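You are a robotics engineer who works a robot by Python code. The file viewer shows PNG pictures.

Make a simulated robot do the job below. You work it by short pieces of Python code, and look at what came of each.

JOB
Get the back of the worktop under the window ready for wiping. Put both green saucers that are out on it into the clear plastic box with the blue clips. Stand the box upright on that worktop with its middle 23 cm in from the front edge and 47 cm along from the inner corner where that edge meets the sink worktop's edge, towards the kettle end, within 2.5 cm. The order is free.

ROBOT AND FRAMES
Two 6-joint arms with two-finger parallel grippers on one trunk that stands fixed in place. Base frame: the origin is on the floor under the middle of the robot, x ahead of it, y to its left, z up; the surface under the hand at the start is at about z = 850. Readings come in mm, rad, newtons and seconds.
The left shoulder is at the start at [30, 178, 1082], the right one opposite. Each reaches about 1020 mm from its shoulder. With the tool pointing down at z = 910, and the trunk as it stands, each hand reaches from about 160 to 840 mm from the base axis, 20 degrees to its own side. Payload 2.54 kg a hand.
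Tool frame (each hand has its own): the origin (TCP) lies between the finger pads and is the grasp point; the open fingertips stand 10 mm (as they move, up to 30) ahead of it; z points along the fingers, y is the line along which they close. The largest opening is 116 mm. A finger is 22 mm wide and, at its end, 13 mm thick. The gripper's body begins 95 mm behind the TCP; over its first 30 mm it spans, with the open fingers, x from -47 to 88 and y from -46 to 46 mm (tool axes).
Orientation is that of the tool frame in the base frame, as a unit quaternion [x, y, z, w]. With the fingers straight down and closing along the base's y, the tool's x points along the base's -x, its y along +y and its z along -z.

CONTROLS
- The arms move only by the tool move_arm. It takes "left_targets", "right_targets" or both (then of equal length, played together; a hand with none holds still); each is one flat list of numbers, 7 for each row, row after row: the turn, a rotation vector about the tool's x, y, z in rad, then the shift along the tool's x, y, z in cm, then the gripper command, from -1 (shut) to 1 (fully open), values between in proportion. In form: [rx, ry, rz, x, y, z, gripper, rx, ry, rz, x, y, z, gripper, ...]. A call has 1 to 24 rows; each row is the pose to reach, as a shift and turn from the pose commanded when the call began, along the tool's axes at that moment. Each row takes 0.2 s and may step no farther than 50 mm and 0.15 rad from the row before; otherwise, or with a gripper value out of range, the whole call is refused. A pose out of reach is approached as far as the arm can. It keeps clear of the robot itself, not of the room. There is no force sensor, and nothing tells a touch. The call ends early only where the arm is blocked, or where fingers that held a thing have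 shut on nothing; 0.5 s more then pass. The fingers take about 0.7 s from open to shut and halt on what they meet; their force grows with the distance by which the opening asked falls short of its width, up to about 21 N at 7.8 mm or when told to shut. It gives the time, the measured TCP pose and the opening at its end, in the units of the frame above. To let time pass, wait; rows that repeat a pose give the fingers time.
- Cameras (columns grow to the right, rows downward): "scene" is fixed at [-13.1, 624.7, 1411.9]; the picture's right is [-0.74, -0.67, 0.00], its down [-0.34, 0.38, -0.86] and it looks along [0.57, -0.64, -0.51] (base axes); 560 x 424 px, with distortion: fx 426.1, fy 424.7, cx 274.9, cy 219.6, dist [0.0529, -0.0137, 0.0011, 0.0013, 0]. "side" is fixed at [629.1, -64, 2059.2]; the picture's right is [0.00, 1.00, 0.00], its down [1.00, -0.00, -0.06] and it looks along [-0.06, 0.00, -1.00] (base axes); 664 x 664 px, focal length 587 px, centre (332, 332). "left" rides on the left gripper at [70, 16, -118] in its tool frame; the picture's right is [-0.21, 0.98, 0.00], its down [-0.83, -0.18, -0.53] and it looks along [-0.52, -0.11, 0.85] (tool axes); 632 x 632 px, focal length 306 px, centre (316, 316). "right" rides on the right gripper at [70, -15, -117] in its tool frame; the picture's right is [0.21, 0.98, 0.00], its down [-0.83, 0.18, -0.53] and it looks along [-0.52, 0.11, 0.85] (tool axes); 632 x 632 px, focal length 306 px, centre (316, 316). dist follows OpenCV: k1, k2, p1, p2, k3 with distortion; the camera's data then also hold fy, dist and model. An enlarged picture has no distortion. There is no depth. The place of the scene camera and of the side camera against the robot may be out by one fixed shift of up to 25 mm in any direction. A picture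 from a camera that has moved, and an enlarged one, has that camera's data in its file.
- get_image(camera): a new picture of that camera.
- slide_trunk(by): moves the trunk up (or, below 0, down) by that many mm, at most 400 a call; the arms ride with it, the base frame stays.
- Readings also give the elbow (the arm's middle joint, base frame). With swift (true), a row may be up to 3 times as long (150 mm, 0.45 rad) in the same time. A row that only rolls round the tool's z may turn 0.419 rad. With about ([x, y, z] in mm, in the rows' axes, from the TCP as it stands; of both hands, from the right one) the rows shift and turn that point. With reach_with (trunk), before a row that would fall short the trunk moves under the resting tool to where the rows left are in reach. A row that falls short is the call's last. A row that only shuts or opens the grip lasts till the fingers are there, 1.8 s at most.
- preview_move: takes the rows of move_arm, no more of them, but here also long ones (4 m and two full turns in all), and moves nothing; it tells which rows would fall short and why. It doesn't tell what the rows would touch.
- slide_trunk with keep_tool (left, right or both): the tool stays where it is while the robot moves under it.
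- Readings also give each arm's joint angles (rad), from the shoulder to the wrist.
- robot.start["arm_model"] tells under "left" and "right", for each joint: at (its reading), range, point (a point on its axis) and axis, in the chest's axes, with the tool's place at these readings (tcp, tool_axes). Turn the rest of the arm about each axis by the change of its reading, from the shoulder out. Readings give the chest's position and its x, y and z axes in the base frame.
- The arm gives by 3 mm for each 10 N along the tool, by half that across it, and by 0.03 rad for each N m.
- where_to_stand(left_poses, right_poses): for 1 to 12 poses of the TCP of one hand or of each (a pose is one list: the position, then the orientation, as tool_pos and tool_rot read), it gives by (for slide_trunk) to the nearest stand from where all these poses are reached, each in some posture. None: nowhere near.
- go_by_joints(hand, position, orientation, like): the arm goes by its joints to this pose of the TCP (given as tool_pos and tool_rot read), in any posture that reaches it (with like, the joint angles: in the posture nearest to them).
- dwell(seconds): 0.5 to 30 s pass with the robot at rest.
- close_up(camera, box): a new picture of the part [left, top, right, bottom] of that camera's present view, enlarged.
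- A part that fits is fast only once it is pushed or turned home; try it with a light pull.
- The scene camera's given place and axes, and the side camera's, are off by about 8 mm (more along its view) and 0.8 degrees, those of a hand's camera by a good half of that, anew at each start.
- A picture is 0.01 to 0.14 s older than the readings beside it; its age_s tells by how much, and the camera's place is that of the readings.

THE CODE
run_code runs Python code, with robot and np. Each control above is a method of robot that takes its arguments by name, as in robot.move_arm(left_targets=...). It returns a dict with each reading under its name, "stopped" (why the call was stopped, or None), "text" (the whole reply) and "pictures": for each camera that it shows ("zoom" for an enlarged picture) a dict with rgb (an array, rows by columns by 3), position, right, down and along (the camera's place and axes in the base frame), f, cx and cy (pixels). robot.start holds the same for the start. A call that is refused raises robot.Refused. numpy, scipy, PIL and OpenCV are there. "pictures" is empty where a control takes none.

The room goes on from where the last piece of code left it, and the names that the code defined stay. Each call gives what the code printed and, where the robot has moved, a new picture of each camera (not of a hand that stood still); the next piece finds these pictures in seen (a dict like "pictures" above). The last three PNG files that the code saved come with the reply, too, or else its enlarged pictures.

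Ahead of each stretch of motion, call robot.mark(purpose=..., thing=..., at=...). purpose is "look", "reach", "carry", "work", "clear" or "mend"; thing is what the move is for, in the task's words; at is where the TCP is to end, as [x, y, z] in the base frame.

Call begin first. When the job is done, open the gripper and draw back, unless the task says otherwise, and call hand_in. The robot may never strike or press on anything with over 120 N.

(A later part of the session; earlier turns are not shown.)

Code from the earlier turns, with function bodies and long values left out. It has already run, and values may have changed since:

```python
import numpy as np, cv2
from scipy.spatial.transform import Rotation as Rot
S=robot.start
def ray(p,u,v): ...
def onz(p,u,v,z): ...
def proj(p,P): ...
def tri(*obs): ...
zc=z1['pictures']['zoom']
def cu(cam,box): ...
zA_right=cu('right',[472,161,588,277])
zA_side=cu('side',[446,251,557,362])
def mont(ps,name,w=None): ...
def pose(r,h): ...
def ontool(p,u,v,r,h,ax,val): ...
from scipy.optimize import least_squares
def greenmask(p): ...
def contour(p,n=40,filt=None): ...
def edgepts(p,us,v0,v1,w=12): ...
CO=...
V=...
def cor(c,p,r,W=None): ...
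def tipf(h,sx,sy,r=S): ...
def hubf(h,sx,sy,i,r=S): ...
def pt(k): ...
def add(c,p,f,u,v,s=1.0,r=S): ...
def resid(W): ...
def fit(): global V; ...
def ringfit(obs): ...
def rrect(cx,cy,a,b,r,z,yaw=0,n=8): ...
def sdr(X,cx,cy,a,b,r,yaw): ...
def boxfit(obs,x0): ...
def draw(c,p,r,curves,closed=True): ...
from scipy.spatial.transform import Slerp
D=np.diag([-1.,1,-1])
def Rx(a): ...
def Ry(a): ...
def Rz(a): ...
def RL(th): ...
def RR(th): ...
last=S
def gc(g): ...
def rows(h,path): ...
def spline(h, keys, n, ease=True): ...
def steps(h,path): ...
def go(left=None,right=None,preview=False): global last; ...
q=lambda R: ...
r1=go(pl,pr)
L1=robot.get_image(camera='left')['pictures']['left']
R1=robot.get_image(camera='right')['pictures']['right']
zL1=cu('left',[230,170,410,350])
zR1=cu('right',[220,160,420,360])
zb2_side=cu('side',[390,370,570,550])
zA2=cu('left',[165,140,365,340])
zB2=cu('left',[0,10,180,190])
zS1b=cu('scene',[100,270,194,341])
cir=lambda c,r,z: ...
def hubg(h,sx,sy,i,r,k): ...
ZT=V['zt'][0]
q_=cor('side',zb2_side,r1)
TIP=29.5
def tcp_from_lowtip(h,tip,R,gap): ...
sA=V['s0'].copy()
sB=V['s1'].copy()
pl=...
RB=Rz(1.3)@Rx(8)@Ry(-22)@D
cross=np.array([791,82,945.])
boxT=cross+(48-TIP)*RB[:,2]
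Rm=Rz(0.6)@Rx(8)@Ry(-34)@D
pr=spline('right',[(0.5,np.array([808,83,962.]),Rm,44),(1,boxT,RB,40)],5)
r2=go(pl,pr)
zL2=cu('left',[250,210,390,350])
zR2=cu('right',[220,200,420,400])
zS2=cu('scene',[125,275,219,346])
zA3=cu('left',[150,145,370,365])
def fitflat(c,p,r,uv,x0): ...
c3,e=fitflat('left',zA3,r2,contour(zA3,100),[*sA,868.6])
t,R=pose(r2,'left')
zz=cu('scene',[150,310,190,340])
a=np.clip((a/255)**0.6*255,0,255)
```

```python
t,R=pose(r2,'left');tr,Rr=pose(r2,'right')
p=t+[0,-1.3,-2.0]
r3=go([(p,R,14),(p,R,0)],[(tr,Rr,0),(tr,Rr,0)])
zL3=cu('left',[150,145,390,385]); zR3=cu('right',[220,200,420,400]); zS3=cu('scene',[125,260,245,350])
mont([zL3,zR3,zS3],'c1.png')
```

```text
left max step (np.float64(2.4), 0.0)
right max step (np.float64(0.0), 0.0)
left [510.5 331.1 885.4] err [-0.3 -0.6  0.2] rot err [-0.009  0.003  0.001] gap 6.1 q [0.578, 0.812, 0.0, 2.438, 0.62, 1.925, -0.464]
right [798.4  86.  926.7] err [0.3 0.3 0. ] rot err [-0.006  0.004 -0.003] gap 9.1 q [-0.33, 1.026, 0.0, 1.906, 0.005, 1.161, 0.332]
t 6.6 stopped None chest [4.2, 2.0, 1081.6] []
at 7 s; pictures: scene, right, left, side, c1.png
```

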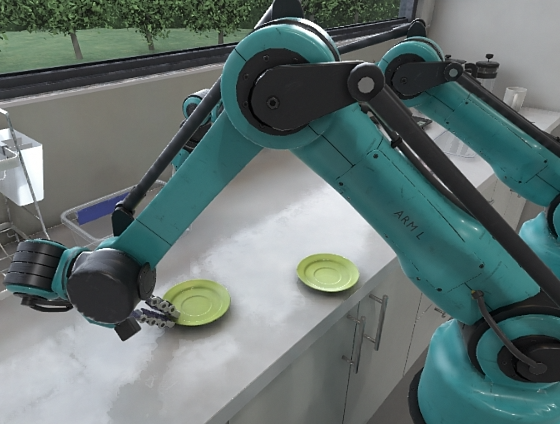

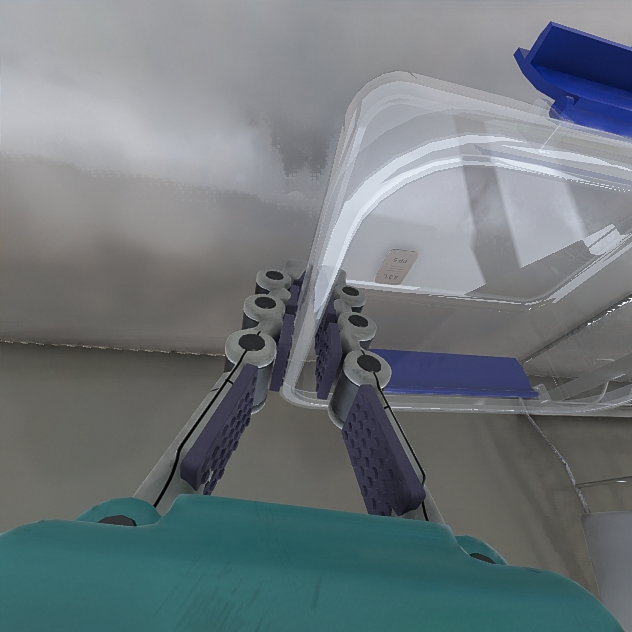

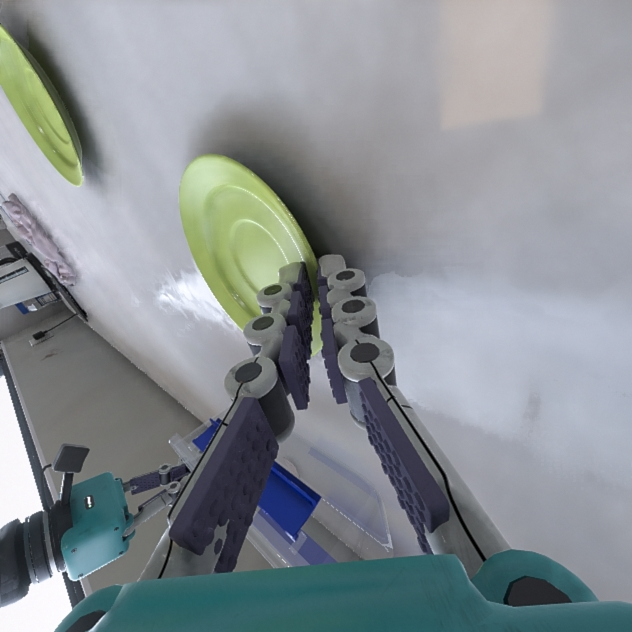

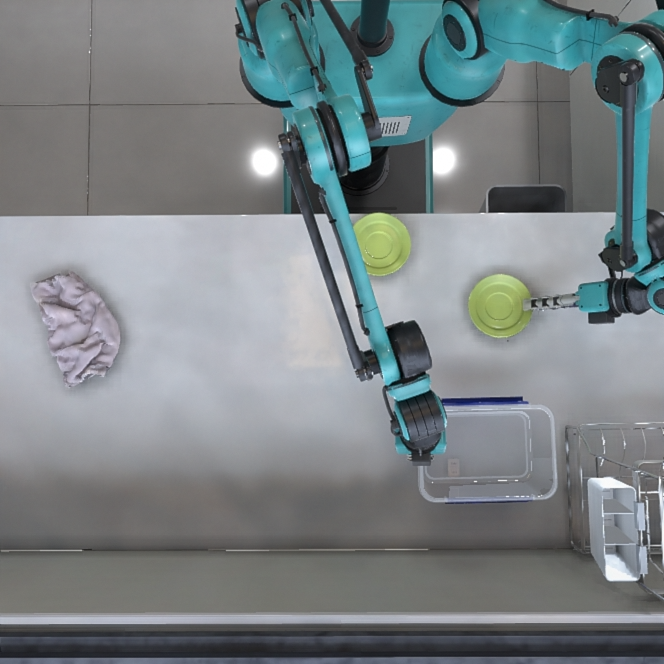

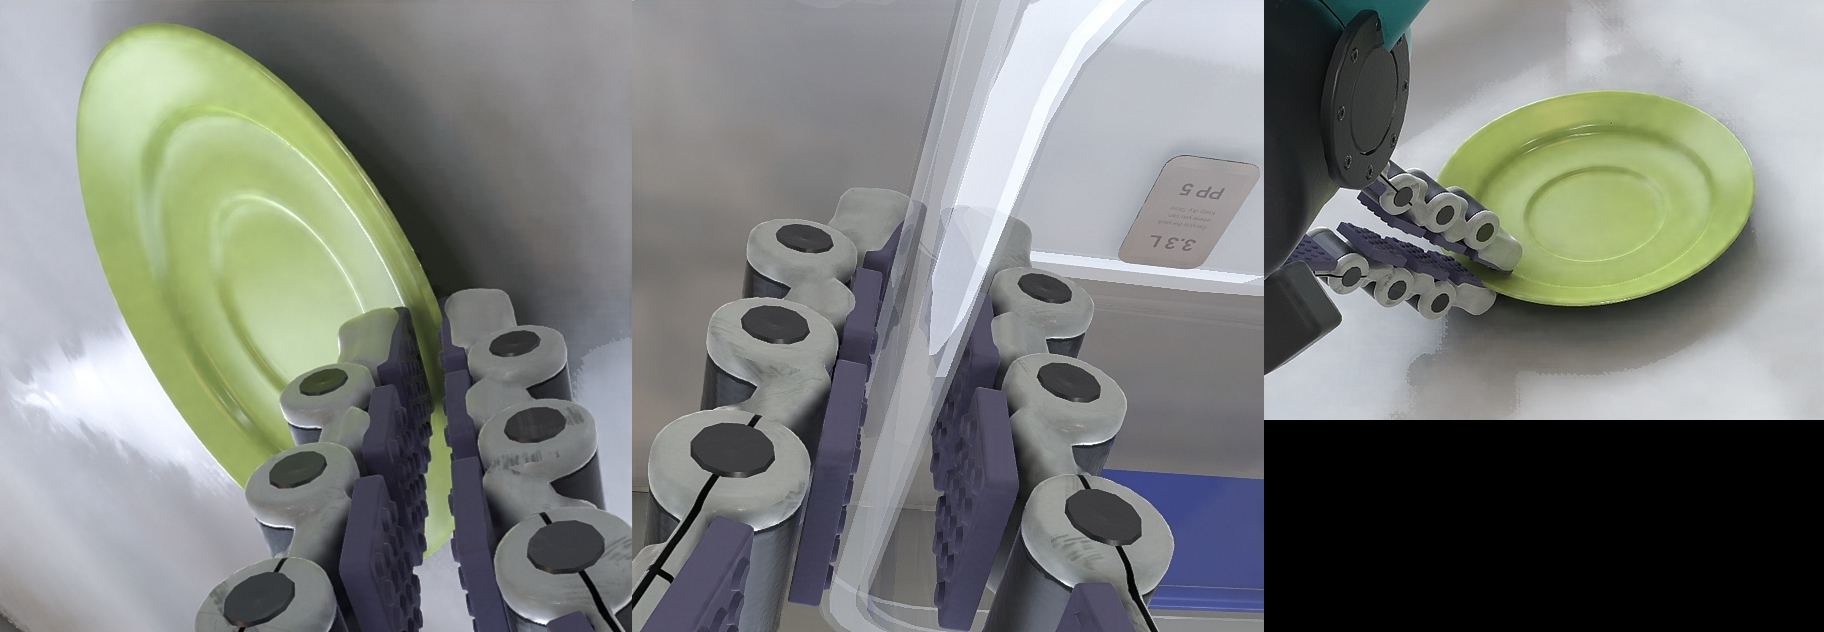

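```python
t,R=pose(last,'left');tr,Rr=pose(last,'right')
boxgrip=(tr.copy(),Rr.copy())
pl=[(t+[0,dy,dz],RL(50),0) for dy,dz in [(-1,5),(-3,14),(-6,27),(-11,42),(-16,57),(-19,70),(-20,78)]]
pr=[(tr+[dx,dy,dz],Rr,0) for dx,dy,dz in [(0,0,4),(-2,0,12),(-10,0,21),(-25,-1,27),(-44,-2,30),(-60,-3,30),(-70,-3,30)]]
robot.mark(purpose='carry',thing='green saucer (left hand) and clear plastic box with the blue clips (right hand)',at=[545,225,895])
r4=go(pl,pr)
zL4=cu('left',[190,145,430,385]); zS4=cu('scene',[120,210,270,323]); zT4=cu('side',[390,240,630,480])
mont([zL4,zS4,zT4],'c1.png')
```

```text
left max step (np.float64(15.8), 0.008)
right max step (np.float64(19.3), 0.0)
left [510.9 310.4 963.2] err [ 0.4 -0.7 -0.2] rot err [0.008 0.005 0.002] gap 2.3 q [0.543, 0.628, 0.0, 2.276, 0.611, 1.902, -0.436]
right [728.3  81.9 958.1] err [-0.1 -1.1  1.4] rot err [ 0.001 -0.001  0.004] gap 9.1 q [-0.36, 0.789, 0.0, 2.026, -0.009, 1.161, 0.363]
t 9.1 stopped None chest [4.2, 2.0, 1081.6] []
at 9 s; pictures: scene, right, left, side, c1.png
```

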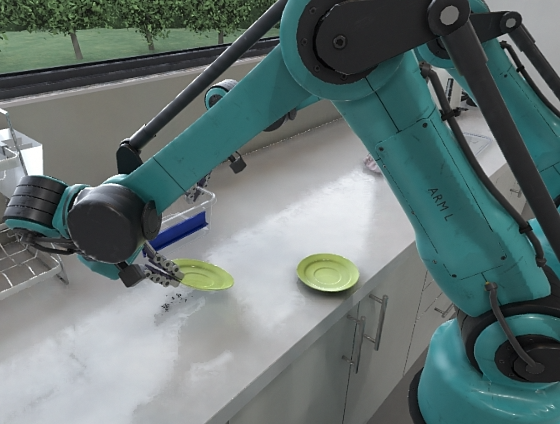

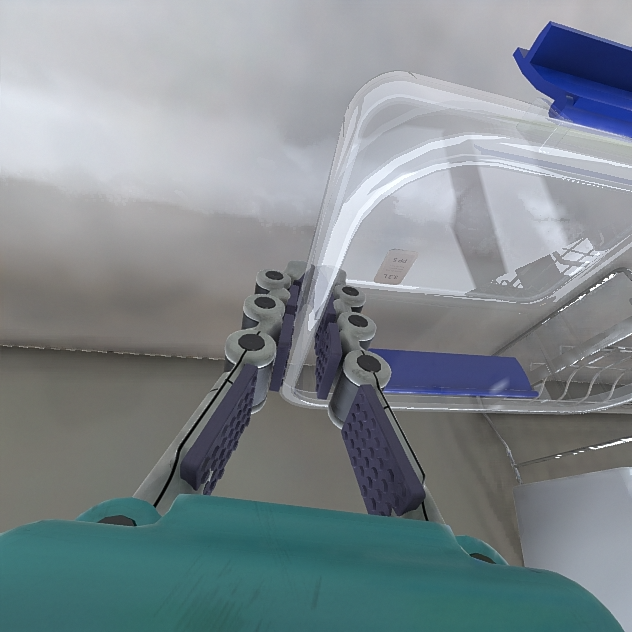

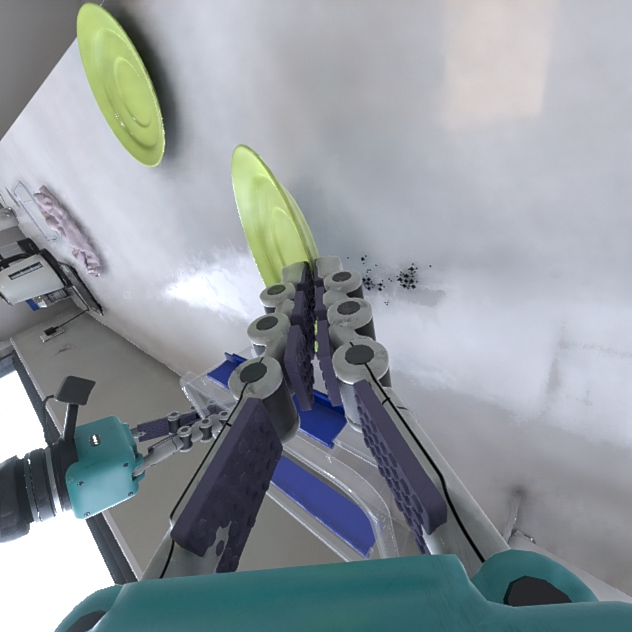

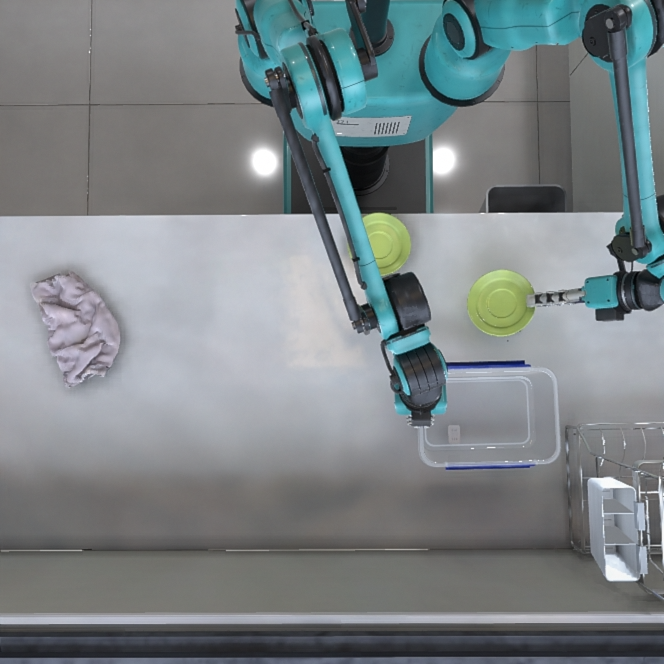

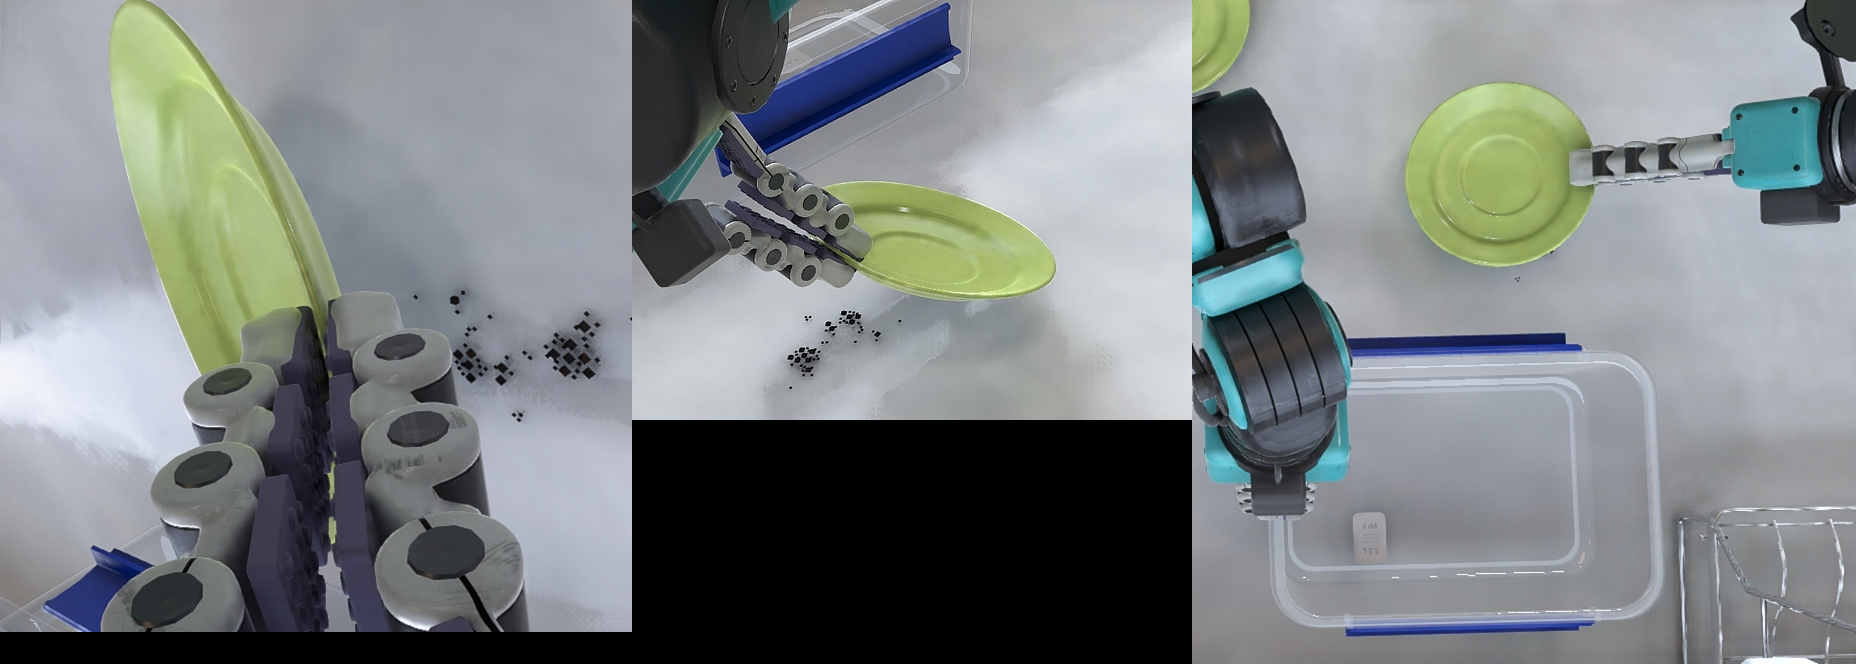

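```python
def fit3d(obs,x0):
    # obs: (cam,pic,reading,uv); x: centre(3), tilt about x, tilt about y (deg)
    th=np.linspace(0,2*np.pi,720,endpoint=False);C0=np.c_[63*np.cos(th),63*np.sin(th),0*th]
    RS=[]
    for c,p,r,uv in obs:
        q=cor(c,p,r)
        for u,v in uv: RS.append(ray(q,u,v))
    O=np.array([a for a,b in RS]);Dd=np.array([b for a,b in RS])
    def f(x):
        C=C0@(Rx(x[3])@Ry(x[4])).T+x[:3]
        X=C[None]-O[:,None];dist=np.linalg.norm(np.cross(X,Dd[:,None]),axis=2)
        return dist.min(1)-1.5
    s=least_squares(f,x0,loss='soft_l1',diff_step=1e-4);return s.x,np.round(np.abs(s.fun).mean(),2)
obs=[('left',zL4,r4,[(110,60),(118,140),(145,235),(172,310),(195,365),(122,8),(160,10)]),('scene',zS4,r4,[(230,181),(300,186),(370,208),(410,238),(424,265),(405,290),(370,297)]),('side',zT4,r4,contour(zT4,20,lambda c:c[:,0]<370))]
x,e=fit3d(obs,[511,242,925,25,0.1]);print(x,e)
t,R=pose(r4,'left');Rs=Rx(x[3])@Ry(x[4])
print('centre in tool',R.T@(x[:3]-t),'near edge',R.T@(x[:3]+Rs@[0,63,0]-t),'far edge',x[:3]+Rs@[0,-64.5,0])
sauc_tool=(R.T@(x[:3]-t),R.T@Rs)
q_=cor('side',zT4,r4)
for n,u,v in [('far',200,622),('far',380,617),('near',200,368),('near',380,364),('-y',86,560),('+y',463,550),('+y',459,420)]: print(n,onz(q_,u,v,976.5))
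```

```text
[510.555 242.1   924.893  23.502   0.038] 0.65
centre in tool [  0.314 -28.314  73.011] near edge [ 0.303  0.27  16.869] far edge [510.555 182.95  899.172]
far [811.134 154.244 976.5  ]
far [808.377 272.155 976.5  ]
near [644.994 157.267 976.5  ]
near [642.932 276.261 976.5  ]
-y [770.545  80.115 976.5  ]
+y [765.096 327.668 976.5  ]
+y [680.061 327.402 976.5  ]
at 9 s; pictures: none, as the robot has not moved
```

```python
t,R=pose(last,'left');tr,Rr=pose(last,'right')
TARGET=np.array([545.3,196.6])
off=Rz(-1.2)@np.array([tr[0]-727,tr[1]-204,0])
pe=np.array([TARGET[0]+off[0],TARGET[1]+off[1],926.0]);Re=Rz(-1.0)@boxgrip[1]
xs=[.03,.10,.21,.37,.57,.76,.90,.98,1,1,1]; zs=[31,30,28,26,24,21,17,12,6,2,0]
sl=Slerp([0,1],Rot.from_matrix([Rr,Re]))
pr=[(np.r_[tr[:2]+a*(pe[:2]-tr[:2]),pe[2]+z],sl(a).as_matrix(),0) for a,z in zip(xs,zs)]
pl=[(np.array(p,float),RL(th),0) for p,th in [((511,310,976),50),((511,310,1003),50),((512,309,1034),50),((515,307,1057),50.5),((521,304,1068),51),((528,300,1071),52),((535,295,1071),53),((540,290,1069),54),((544,286,1065),55),((545,283,1061),55.7),((545.3,282,1059),56)]]
robot.mark(purpose='carry',thing='clear plastic box with the blue clips',at=[float(v) for v in pe])
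r5=go(pl,pr)
zT5=cu('side',[380,230,570,420]);zS5=cu('scene',[110,180,290,330]);zL5=cu('left',[190,120,500,430])
mont([zT5,zS5,zL5],'c1.png')
```

```text
left max step (np.float64(31.0), 0.017)
right max step (np.float64(36.9), 0.004)
left [ 544.3  282.6 1057. ] err [-1.   0.6 -2. ] rot err [-0.001 -0.001 -0.004] gap 2.3 q [0.438, 0.485, 0.0, 1.981, 0.55, 1.808, -0.375]
right [542.7  76.2 928.3] err [-1.343  1.7    2.3  ] rot err [ 0.011 -0.001 -0.009] gap 9.1 q [-0.487, 0.454, 0.0, 2.416, -0.065, 1.164, 0.532]
t 11.6 stopped None chest [3.4, 1.3, 1080.3] []
at 13 s; pictures: scene, right, left, side, c1.png
```

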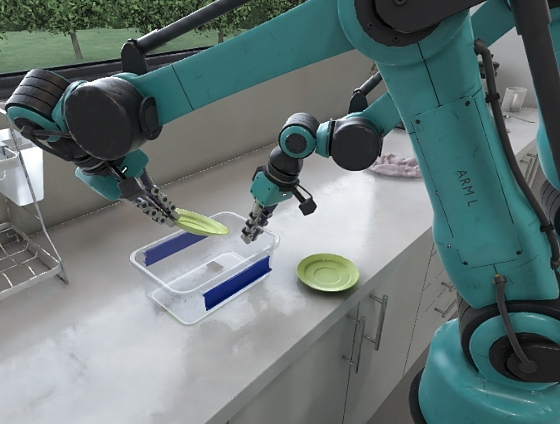

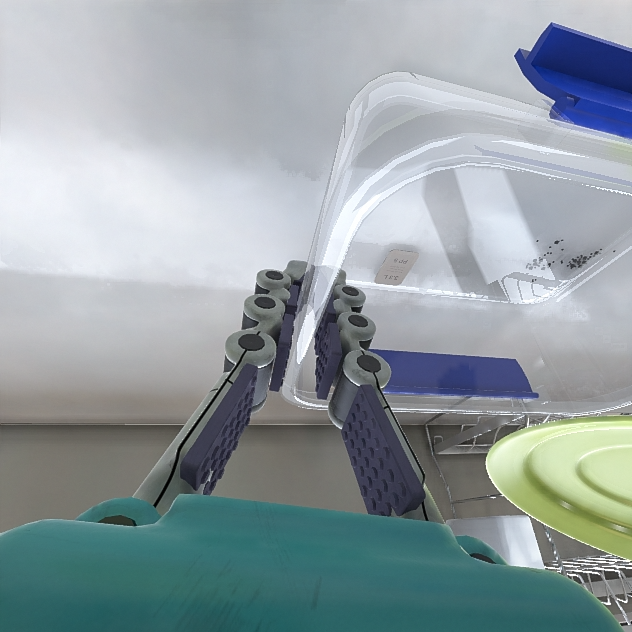

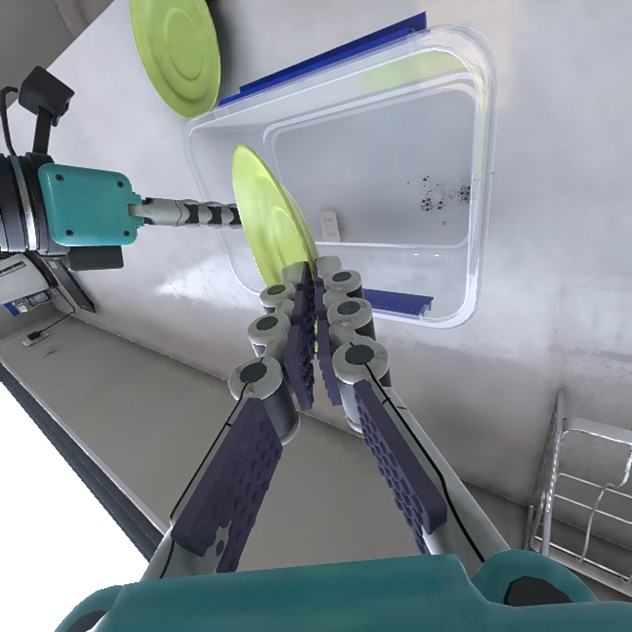

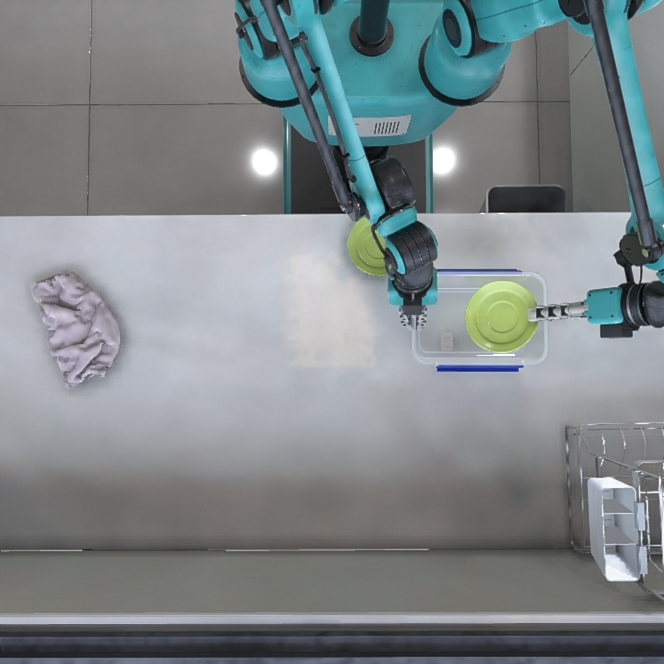

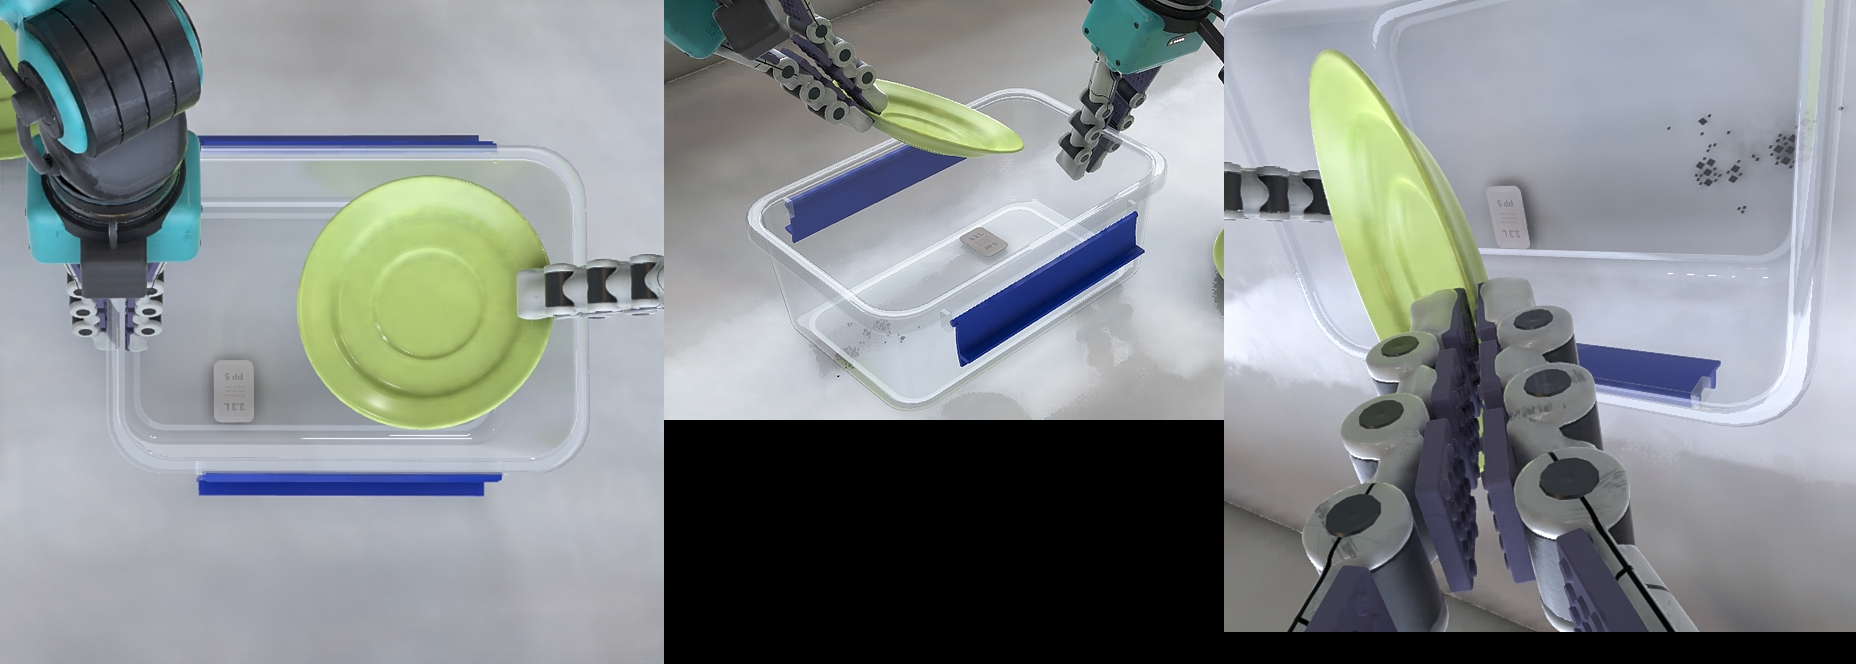

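```python
L5=seen['left']
def boxfit2(obs,x0):
    f=lambda x:[sdr(onz(cor(c,p,r),u,v,x[5]),*x[:5],x[6]) for c,p,r,uv in obs for u,v in uv]
    s=least_squares(f,x0,loss='soft_l1');print(s.x.round(3),np.round(s.fun,1));return s.x
b5=boxfit2([('side',zT5,r5,[(250,155),(480,154),(579,220),(582,400),(250,466),(480,465),(116,400),(564,169),(566,450),(131,451)]),
  ('scene',zS5,r5,[(150,170),(310,105),(380,104),(460,139),(440,198),(300,282),(130,246),(190,297),(92,206),(225,313),(492,163)]),
  ('left',L5,r5,[(300,81),(400,45),(488,120),(480,220),(400,317),(193,170),(462,315),(480,50)])],[545,197,84,125,28,946,0])
f5=boxfit2([('side',zT5,r5,[(250,205),(290,428),(130,380)]),('scene',zS5,r5,[(230,263),(330,214),(400,225),(175,359),(260,377),(400,297)]),('left',L5,r5,[(330,115),(420,91),(380,245),(440,247),(277,165)])],[545,197,63,104,15,853,0])
t,R=pose(r5,'left')
for u,v in [(385,380),(447,520),(490,560),(530,552),(470,575),(575,570)]: print(ontool(cor('left',L5,r5),u,v,r5,'left',0,11))
for u,v in [(402,395),(430,440),(470,495),(512,548)]: print('link outer',ontool(cor('left',L5,r5),u,v,r5,'left',0,9))
mont([draw('side',zT5,r5,[rrect(*b5),rrect(*f5)]),draw('scene',zS5,r5,[rrect(*b5),rrect(*f5)]),draw('left',L5,r5,[rrect(*b5),rrect(*f5)])],'c1.png')
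```

```text
[542.277 200.667  83.984 121.553  25.032 949.898  -0.008] [-0.7  0.1  0.6  0.4  1.2  0.3  7.1 -0.3 -1.4  5.4  6.  -5.4 -6.  -0.6
 -2.  -1.  -4.7 -0.9  0.2 -1.4  0.4  3.7  3.7  3.7  3.3 -2.9 -0.6 -1.
  4. ]
[537.708 210.598  58.853 102.913   7.538 868.126  -0.073] [ 0.2 10.  13.8  0.  -0.4 -0.2 -0.  -2.4 -2.4  0.9  6.4  0.3 -3.1 -1.4]
[ 11.     18.335 -58.696]
[ 11.     22.127 -90.738]
[ 11.     26.16  -96.318]
[ 11.     31.857 -95.806]
[ 11.     22.786 -97.801]
[ 11.     36.241 -98.18 ]
link outer [  9.     21.512 -62.471]
link outer [  9.     24.215 -75.193]
link outer [  9.     27.52  -86.487]
link outer [  9.     30.325 -94.49 ]
at 13 s; pictures: c1.png
```

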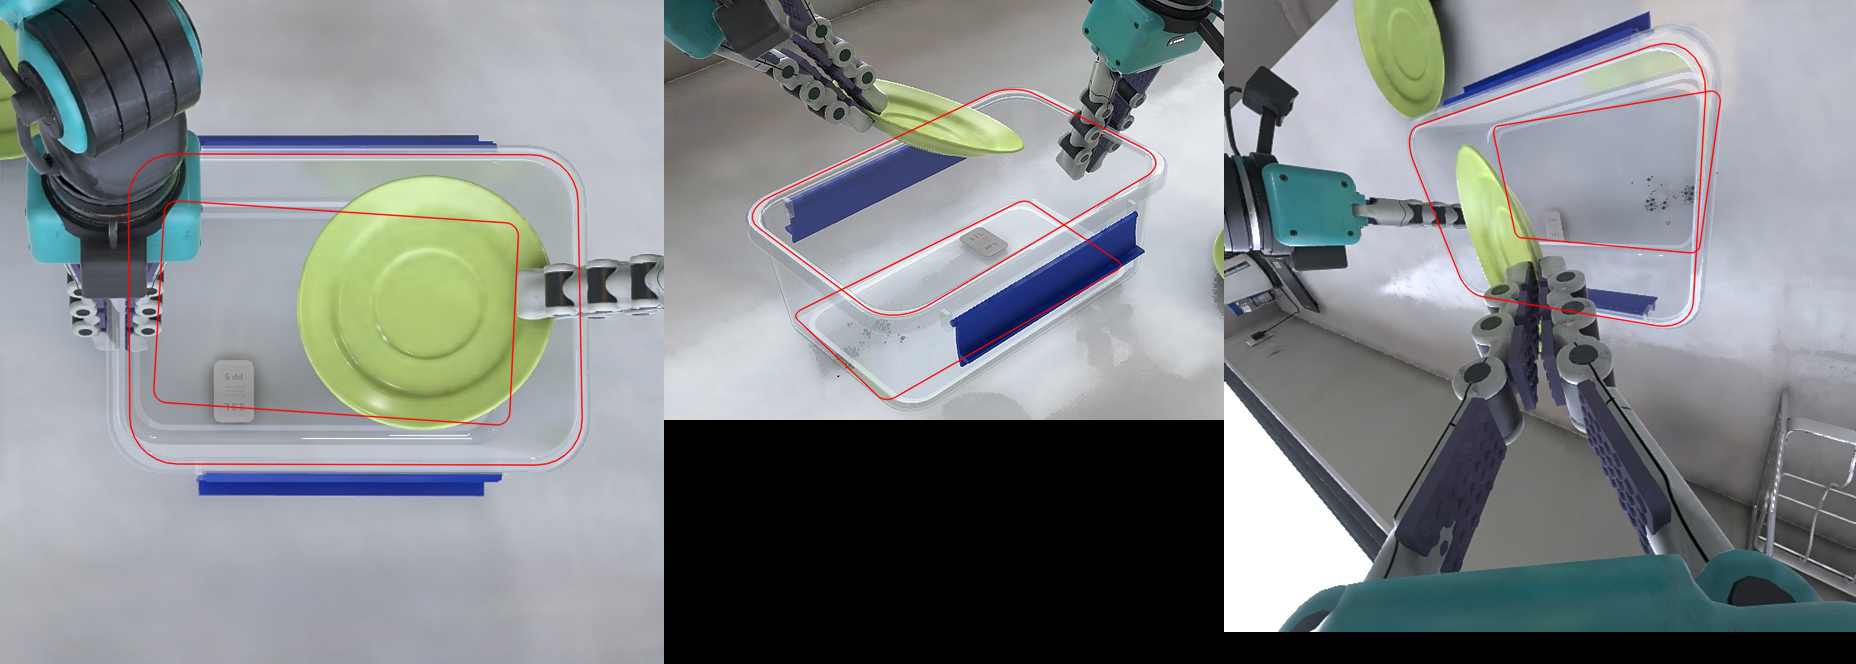

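```python
def boxpos(c,p,r,uv,z=946.3,x0=(545,197,0),dims=(83.5,124.8,27)):
    f=lambda x:[sdr(onz(cor(c,p,r),u,v,z),x[0],x[1],*dims,x[2]) for u,v in uv]
    s=least_squares(f,x0,loss='soft_l1');print(c,s.x.round(3),np.round(s.fun,1));return s.x
bs=boxpos('side',zT5,r5,[(250,155),(480,154),(579,220),(582,400),(250,466),(480,465),(116,400),(564,169),(566,450),(131,451)])
boxpos('scene',zS5,r5,[(150,170),(310,105),(380,104),(460,139),(440,198),(300,282),(130,246),(190,297),(92,206),(225,313),(492,163)])
boxpos('left',L5,r5,[(300,81),(400,45),(488,120),(480,220),(400,317),(193,170),(462,315),(480,50)])
Ln=robot.get_image(camera='left');print(Ln['text']);Ln=Ln['pictures']['left']
print(L5['position'],Ln['position'],L5['along'],Ln['along'])
cv=[rrect(bs[0],bs[1],83.5,124.8,27,946.3,bs[2]),rrect(bs[0],bs[1],63.2,104.4,15,853,bs[2]),cir(sB,64.5,868.6)]
mont([draw('side',zT5,r5,cv),draw('scene',zS5,r5,cv),draw('left',Ln,r5,cv)],'c1.png')
```

```text
side [542.508 198.54   -0.003] [ 0.8  1.   1.   0.3  1.1  0.9  1.5  1.4 -0.1  1.7]
scene [547.229 196.335  -0.022] [  5.7  -3.9 -10.   -3.4  -1.    1.7  -5.6  -2.8  -0.1  -0.1  -0.1]
left [538.701 200.369  -0.007] [ 1.   0.9  0.3 -0.2  3.9  0.9  1.   0.2]
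taken
[ 472.6  361.1 1148.5] [ 472.6  361.1 1148.5] [ 0.521 -0.57  -0.636] [ 0.521 -0.57  -0.636]
at 17 s; pictures: c1.png
```

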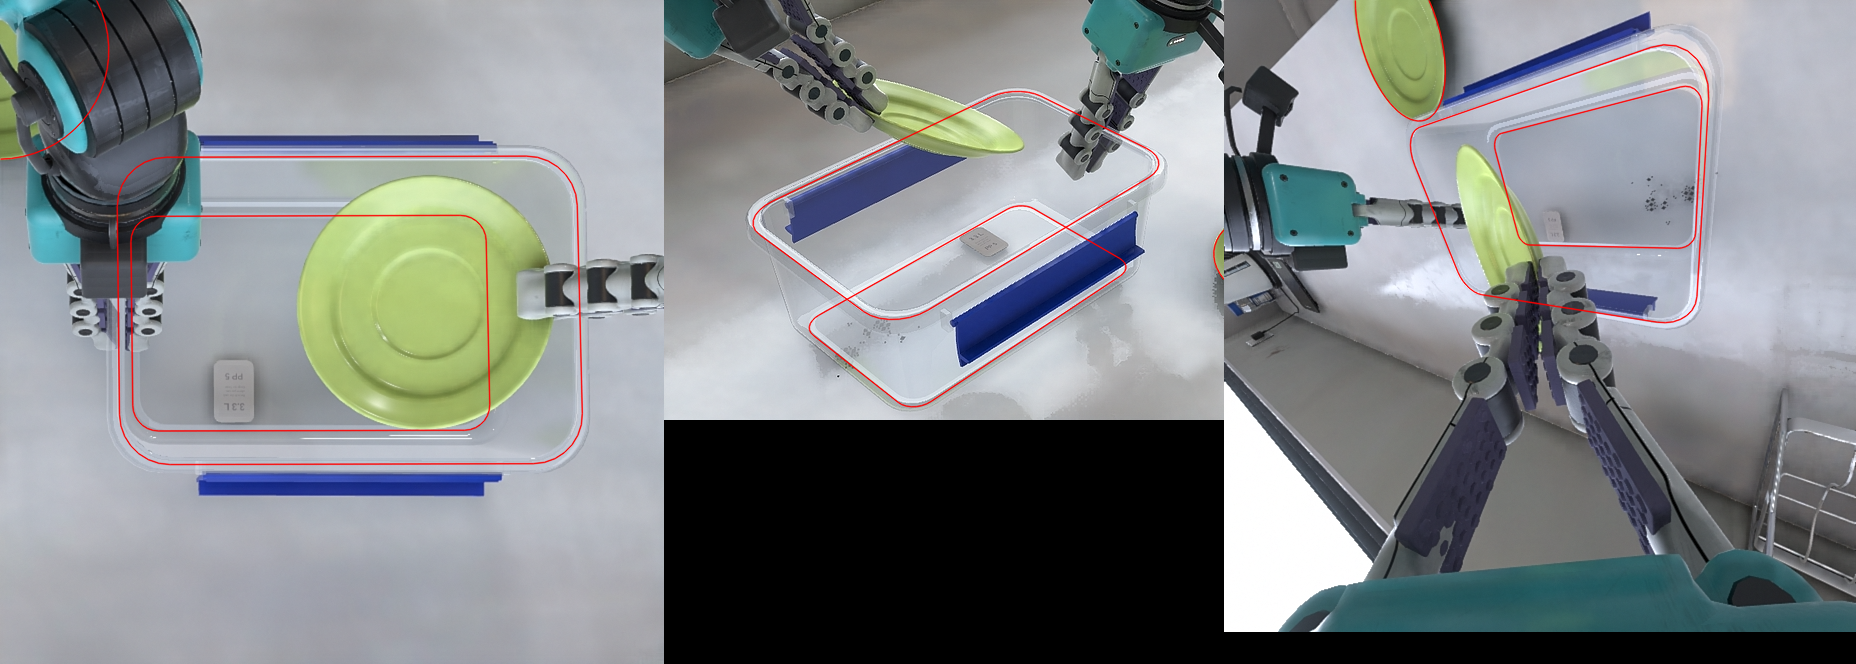

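```python
t,R=pose(last,'left');tr,Rr=pose(last,'right')
p0=tr+[2.8,-1.9,-2.6];R0=Rz(-1.3)@boxgrip[1]
zt_=R0[:,2];park=np.array([500,-150,1075.]);Rp=Rx(15)@Ry(-10)@D
sl=Slerp([0,1],Rot.from_matrix([R0,Rp]))
up=p0-80*zt_
pr=[(p0,R0,0),(p0,R0,42),(p0-1*zt_,R0,42),(p0-12*zt_,R0,42),(p0-42*zt_,R0,42),(up,R0,42)]
for a,b in [(.08,.35),(.25,.62),(.45,.8),(.65,.92),(.83,.98),(.95,1),(1,1)]:
    pr.append((np.r_[up[:2]+a*(park-up)[:2],up[2]+b*(park-up)[2]],sl(a).as_matrix(),42+a*74))
pe=np.array([545.3,207,961.])
pl=[]
for a,b in [(0,0),(0,0),(0,0),(.01,.01),(.05,.04),(.13,.1),(.26,.19),(.44,.33),(.63,.5),(.79,.68),(.91,.84),(.98,.95),(1,1)]:
    pl.append((np.r_[t[:2]+a*(pe-t)[:2],t[2]+b*(pe-t)[2]],RL(56+6*a),0))
robot.mark(purpose='carry',thing='green saucer into the clear plastic box (right hand lets go of the box)',at=[545,225,893])
r6=go(pl,pr)
zT6=cu('side',[380,230,570,420]);zS6=cu('scene',[110,190,290,340]);L6=robot.get_image(camera='left')['pictures']['left']
mont([zT6,zS6],'c1.png')
```

```text
left max step (np.float64(21.7), 0.02)
right max step (np.float64(45.1), 0.049)
left [545.6 206.9 961.9] err [ 0.3 -0.1  0.9] rot err [-0.    -0.001  0.004] gap 2.3 q [0.272, 0.529, 0.0, 2.255, 0.475, 1.693, -0.241]
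right [ 502.  -150.5 1076.2] err [ 2.  -0.5  1.2] rot err [-0.006  0.     0.004] gap 115.4 q [0.08, 0.072, 0.0, 1.957, 0.269, 1.414, -0.082]
t 21.4 stopped None chest [3.1, -0.4, 1080.8] []
at 23 s; pictures: scene, right, left, side, c1.png
```

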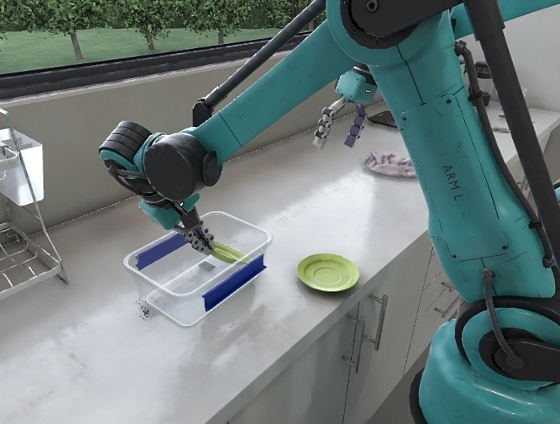

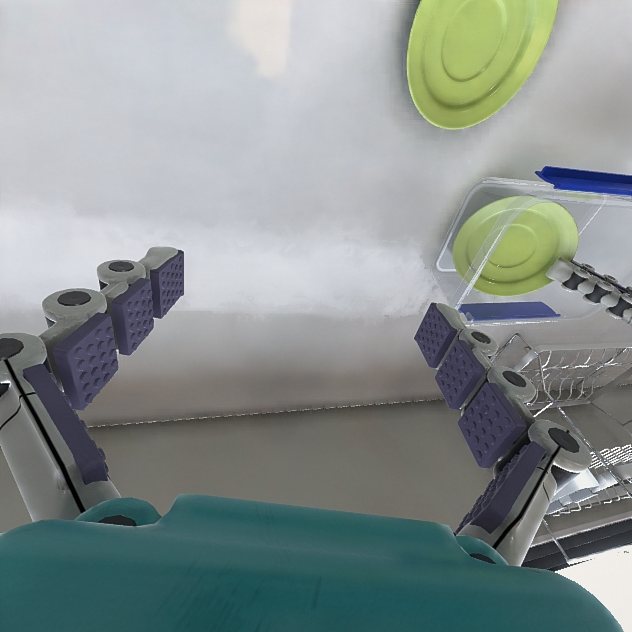

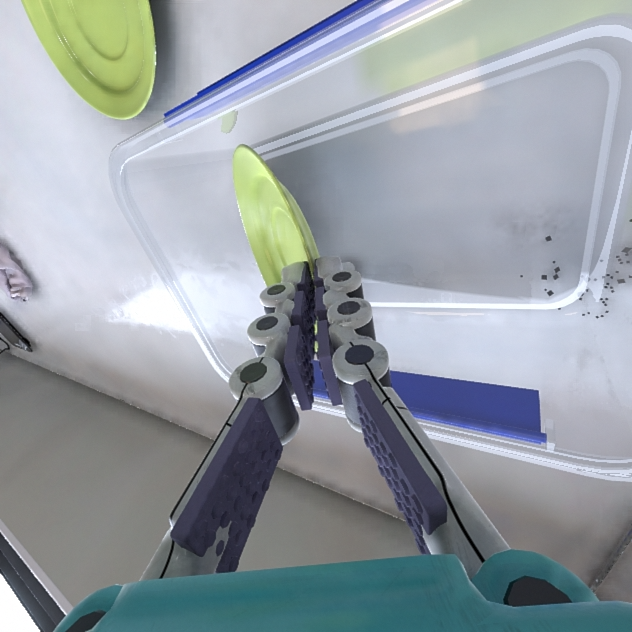

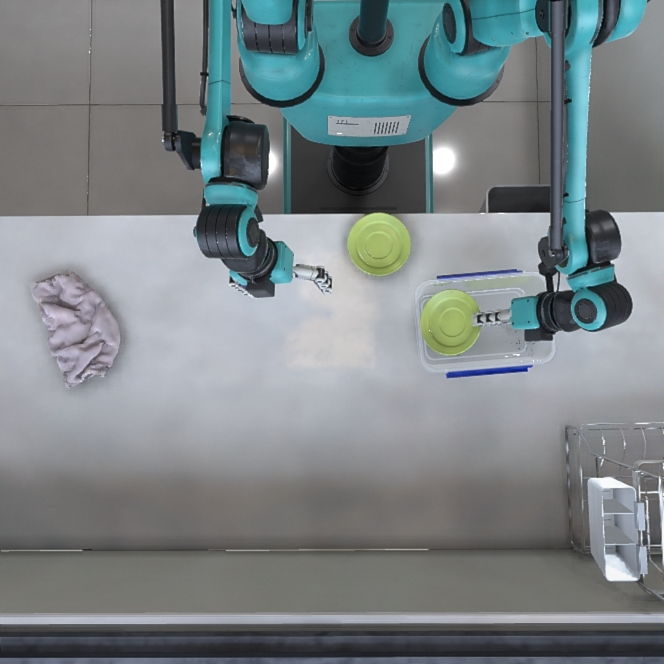

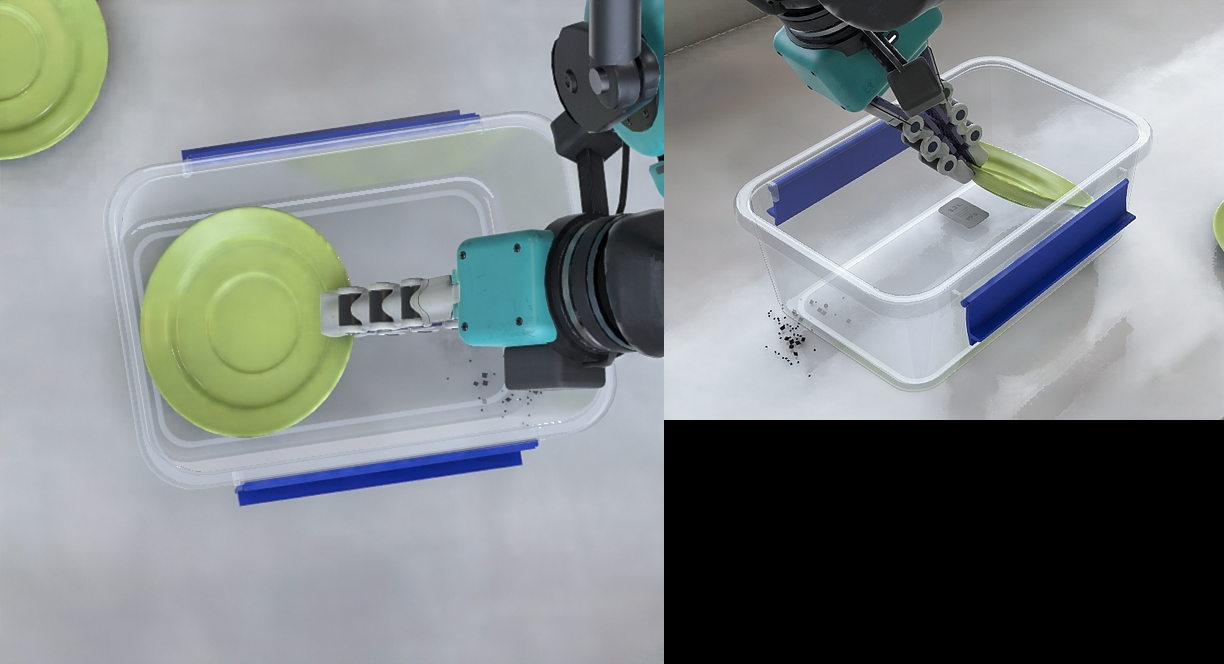

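```python
def clips(p):
    a=p['rgb'].astype(int);m=((a[...,2]-a[...,0]>45)&(a[...,2]-a[...,1]>40)).astype(np.uint8)
    n,l,st,ce=cv2.connectedComponentsWithStats(m);out=[]
    q=cor('side',p,S)
    for i in range(1,n):
        if st[i,4]>300:
            vv,uu=np.nonzero(l==i);k=np.polyfit(uu,vv,1)[0];out.append((onz(q,ce[i][0]+.5,ce[i][1]+.5,915)[:2].round(1),round(-np.degrees(np.arctan(k)),1)))
    return out
print(clips(zT5),clips(zT6))
Z=[]
for i in range(3):
    r=robot.close_up(camera='side',box=[380,230,570,420]);Z.append(r['pictures']['zoom']);print(r.get('t'),clips(Z[-1]))
mont(Z,'c1.png')
zS7=cu('scene',[100,190,300,340]);zR7=cu('right',[420,140,632,352]);L7=robot.get_image(camera='left')['pictures']['left']
mont([zS7,zR7,L7],'c2.png')
```

```text
[(array([446.2, 200.3]), np.float64(-0.0)), (array([637.3, 202.3]), np.float64(0.0))] [(array([444.8, 191.1]), np.float64(8.2)), (array([631.4, 223.6]), np.float64(8.5))]
None [(array([454.7, 166.3]), np.float64(8.0)), (array([642.8, 191.8]), np.float64(8.0))]
None [(array([454.7, 166.1]), np.float64(8.0)), (array([642.8, 191.8]), np.float64(8.0))]
None [(array([454.7, 166.1]), np.float64(8.0)), (array([642.8, 191.8]), np.float64(8.0))]
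at 27 s; pictures: c1.png, c2.png
```

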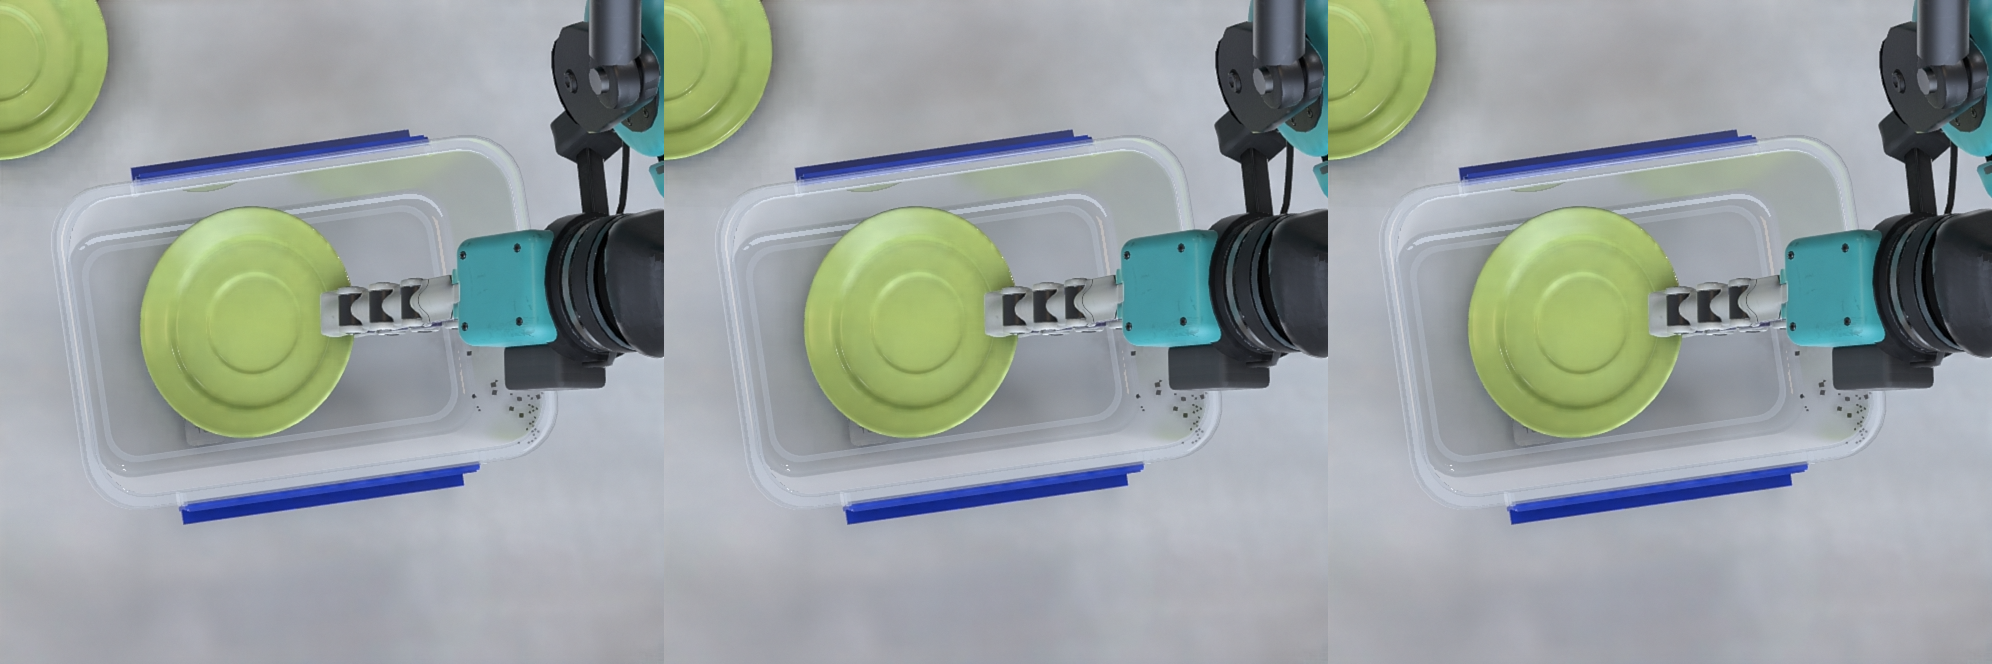

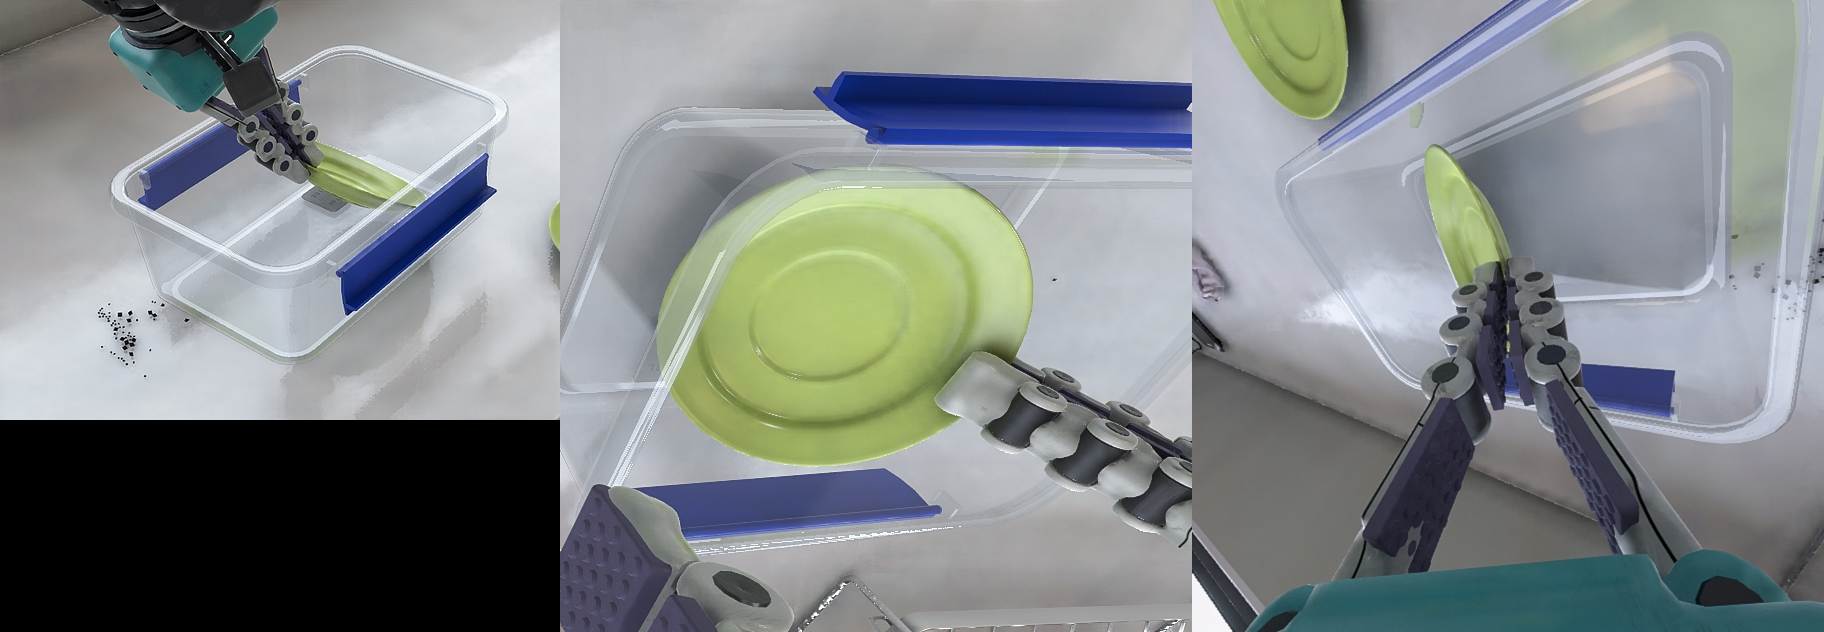

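```python
zT7=cu('side',[380,230,570,420]);print(clips(zT7))
b7=boxpos('side',zT7,r6,[(200,178),(400,150),(66,280),(85,430),(250,490),(450,462),(545,400),(520,210)],x0=(552,174,0.14))
boxpos('scene',zS7,r6,[(400,60),(470,92),(440,153),(330,238),(180,228),(160,143),(119,183),(502,108),(345,49)],x0=(552,174,0.14))
boxpos('left',L7,r6,[(612,100),(596,300),(400,421),(500,430),(130,270),(200,97)],x0=(552,174,0.14))
cv=[rrect(b7[0],b7[1],83.5,124.8,27,946.3,b7[2]),rrect(b7[0],b7[1],63.2,104.4,15,853,b7[2])]
t,R=pose(r6,'left');cs=t+R@sauc_tool[0];Rs=R@sauc_tool[1]
cv.append(cir([0,0],64.5,0)@Rs.T+cs);print('far edge',cs+Rs@[0,-64.5,0])
mont([draw('side',zT7,r6,cv),draw('scene',zS7,r6,cv),draw('left',L7,r6,cv)],'c1.png')
```

```text
[(array([454.7, 166.2]), np.float64(8.0)), (array([642.8, 191.8]), np.float64(8.0))]
side [549.222 173.849   0.112] [ 0.8  3.3 -0.3 -0.4  3.2  0.9 -0.7 -0. ]
scene [551.743 174.806   0.063] [ 0.2 -2.9 -6.8  2.   0.1  0.7 -3.8  0.1 -0.2]
left [546.871 174.693   0.128] [-0.1  1.3  7.1 -0.1  1.   1.7]
far edge [545.851  94.773 873.749]
at 27 s; pictures: c1.png
```

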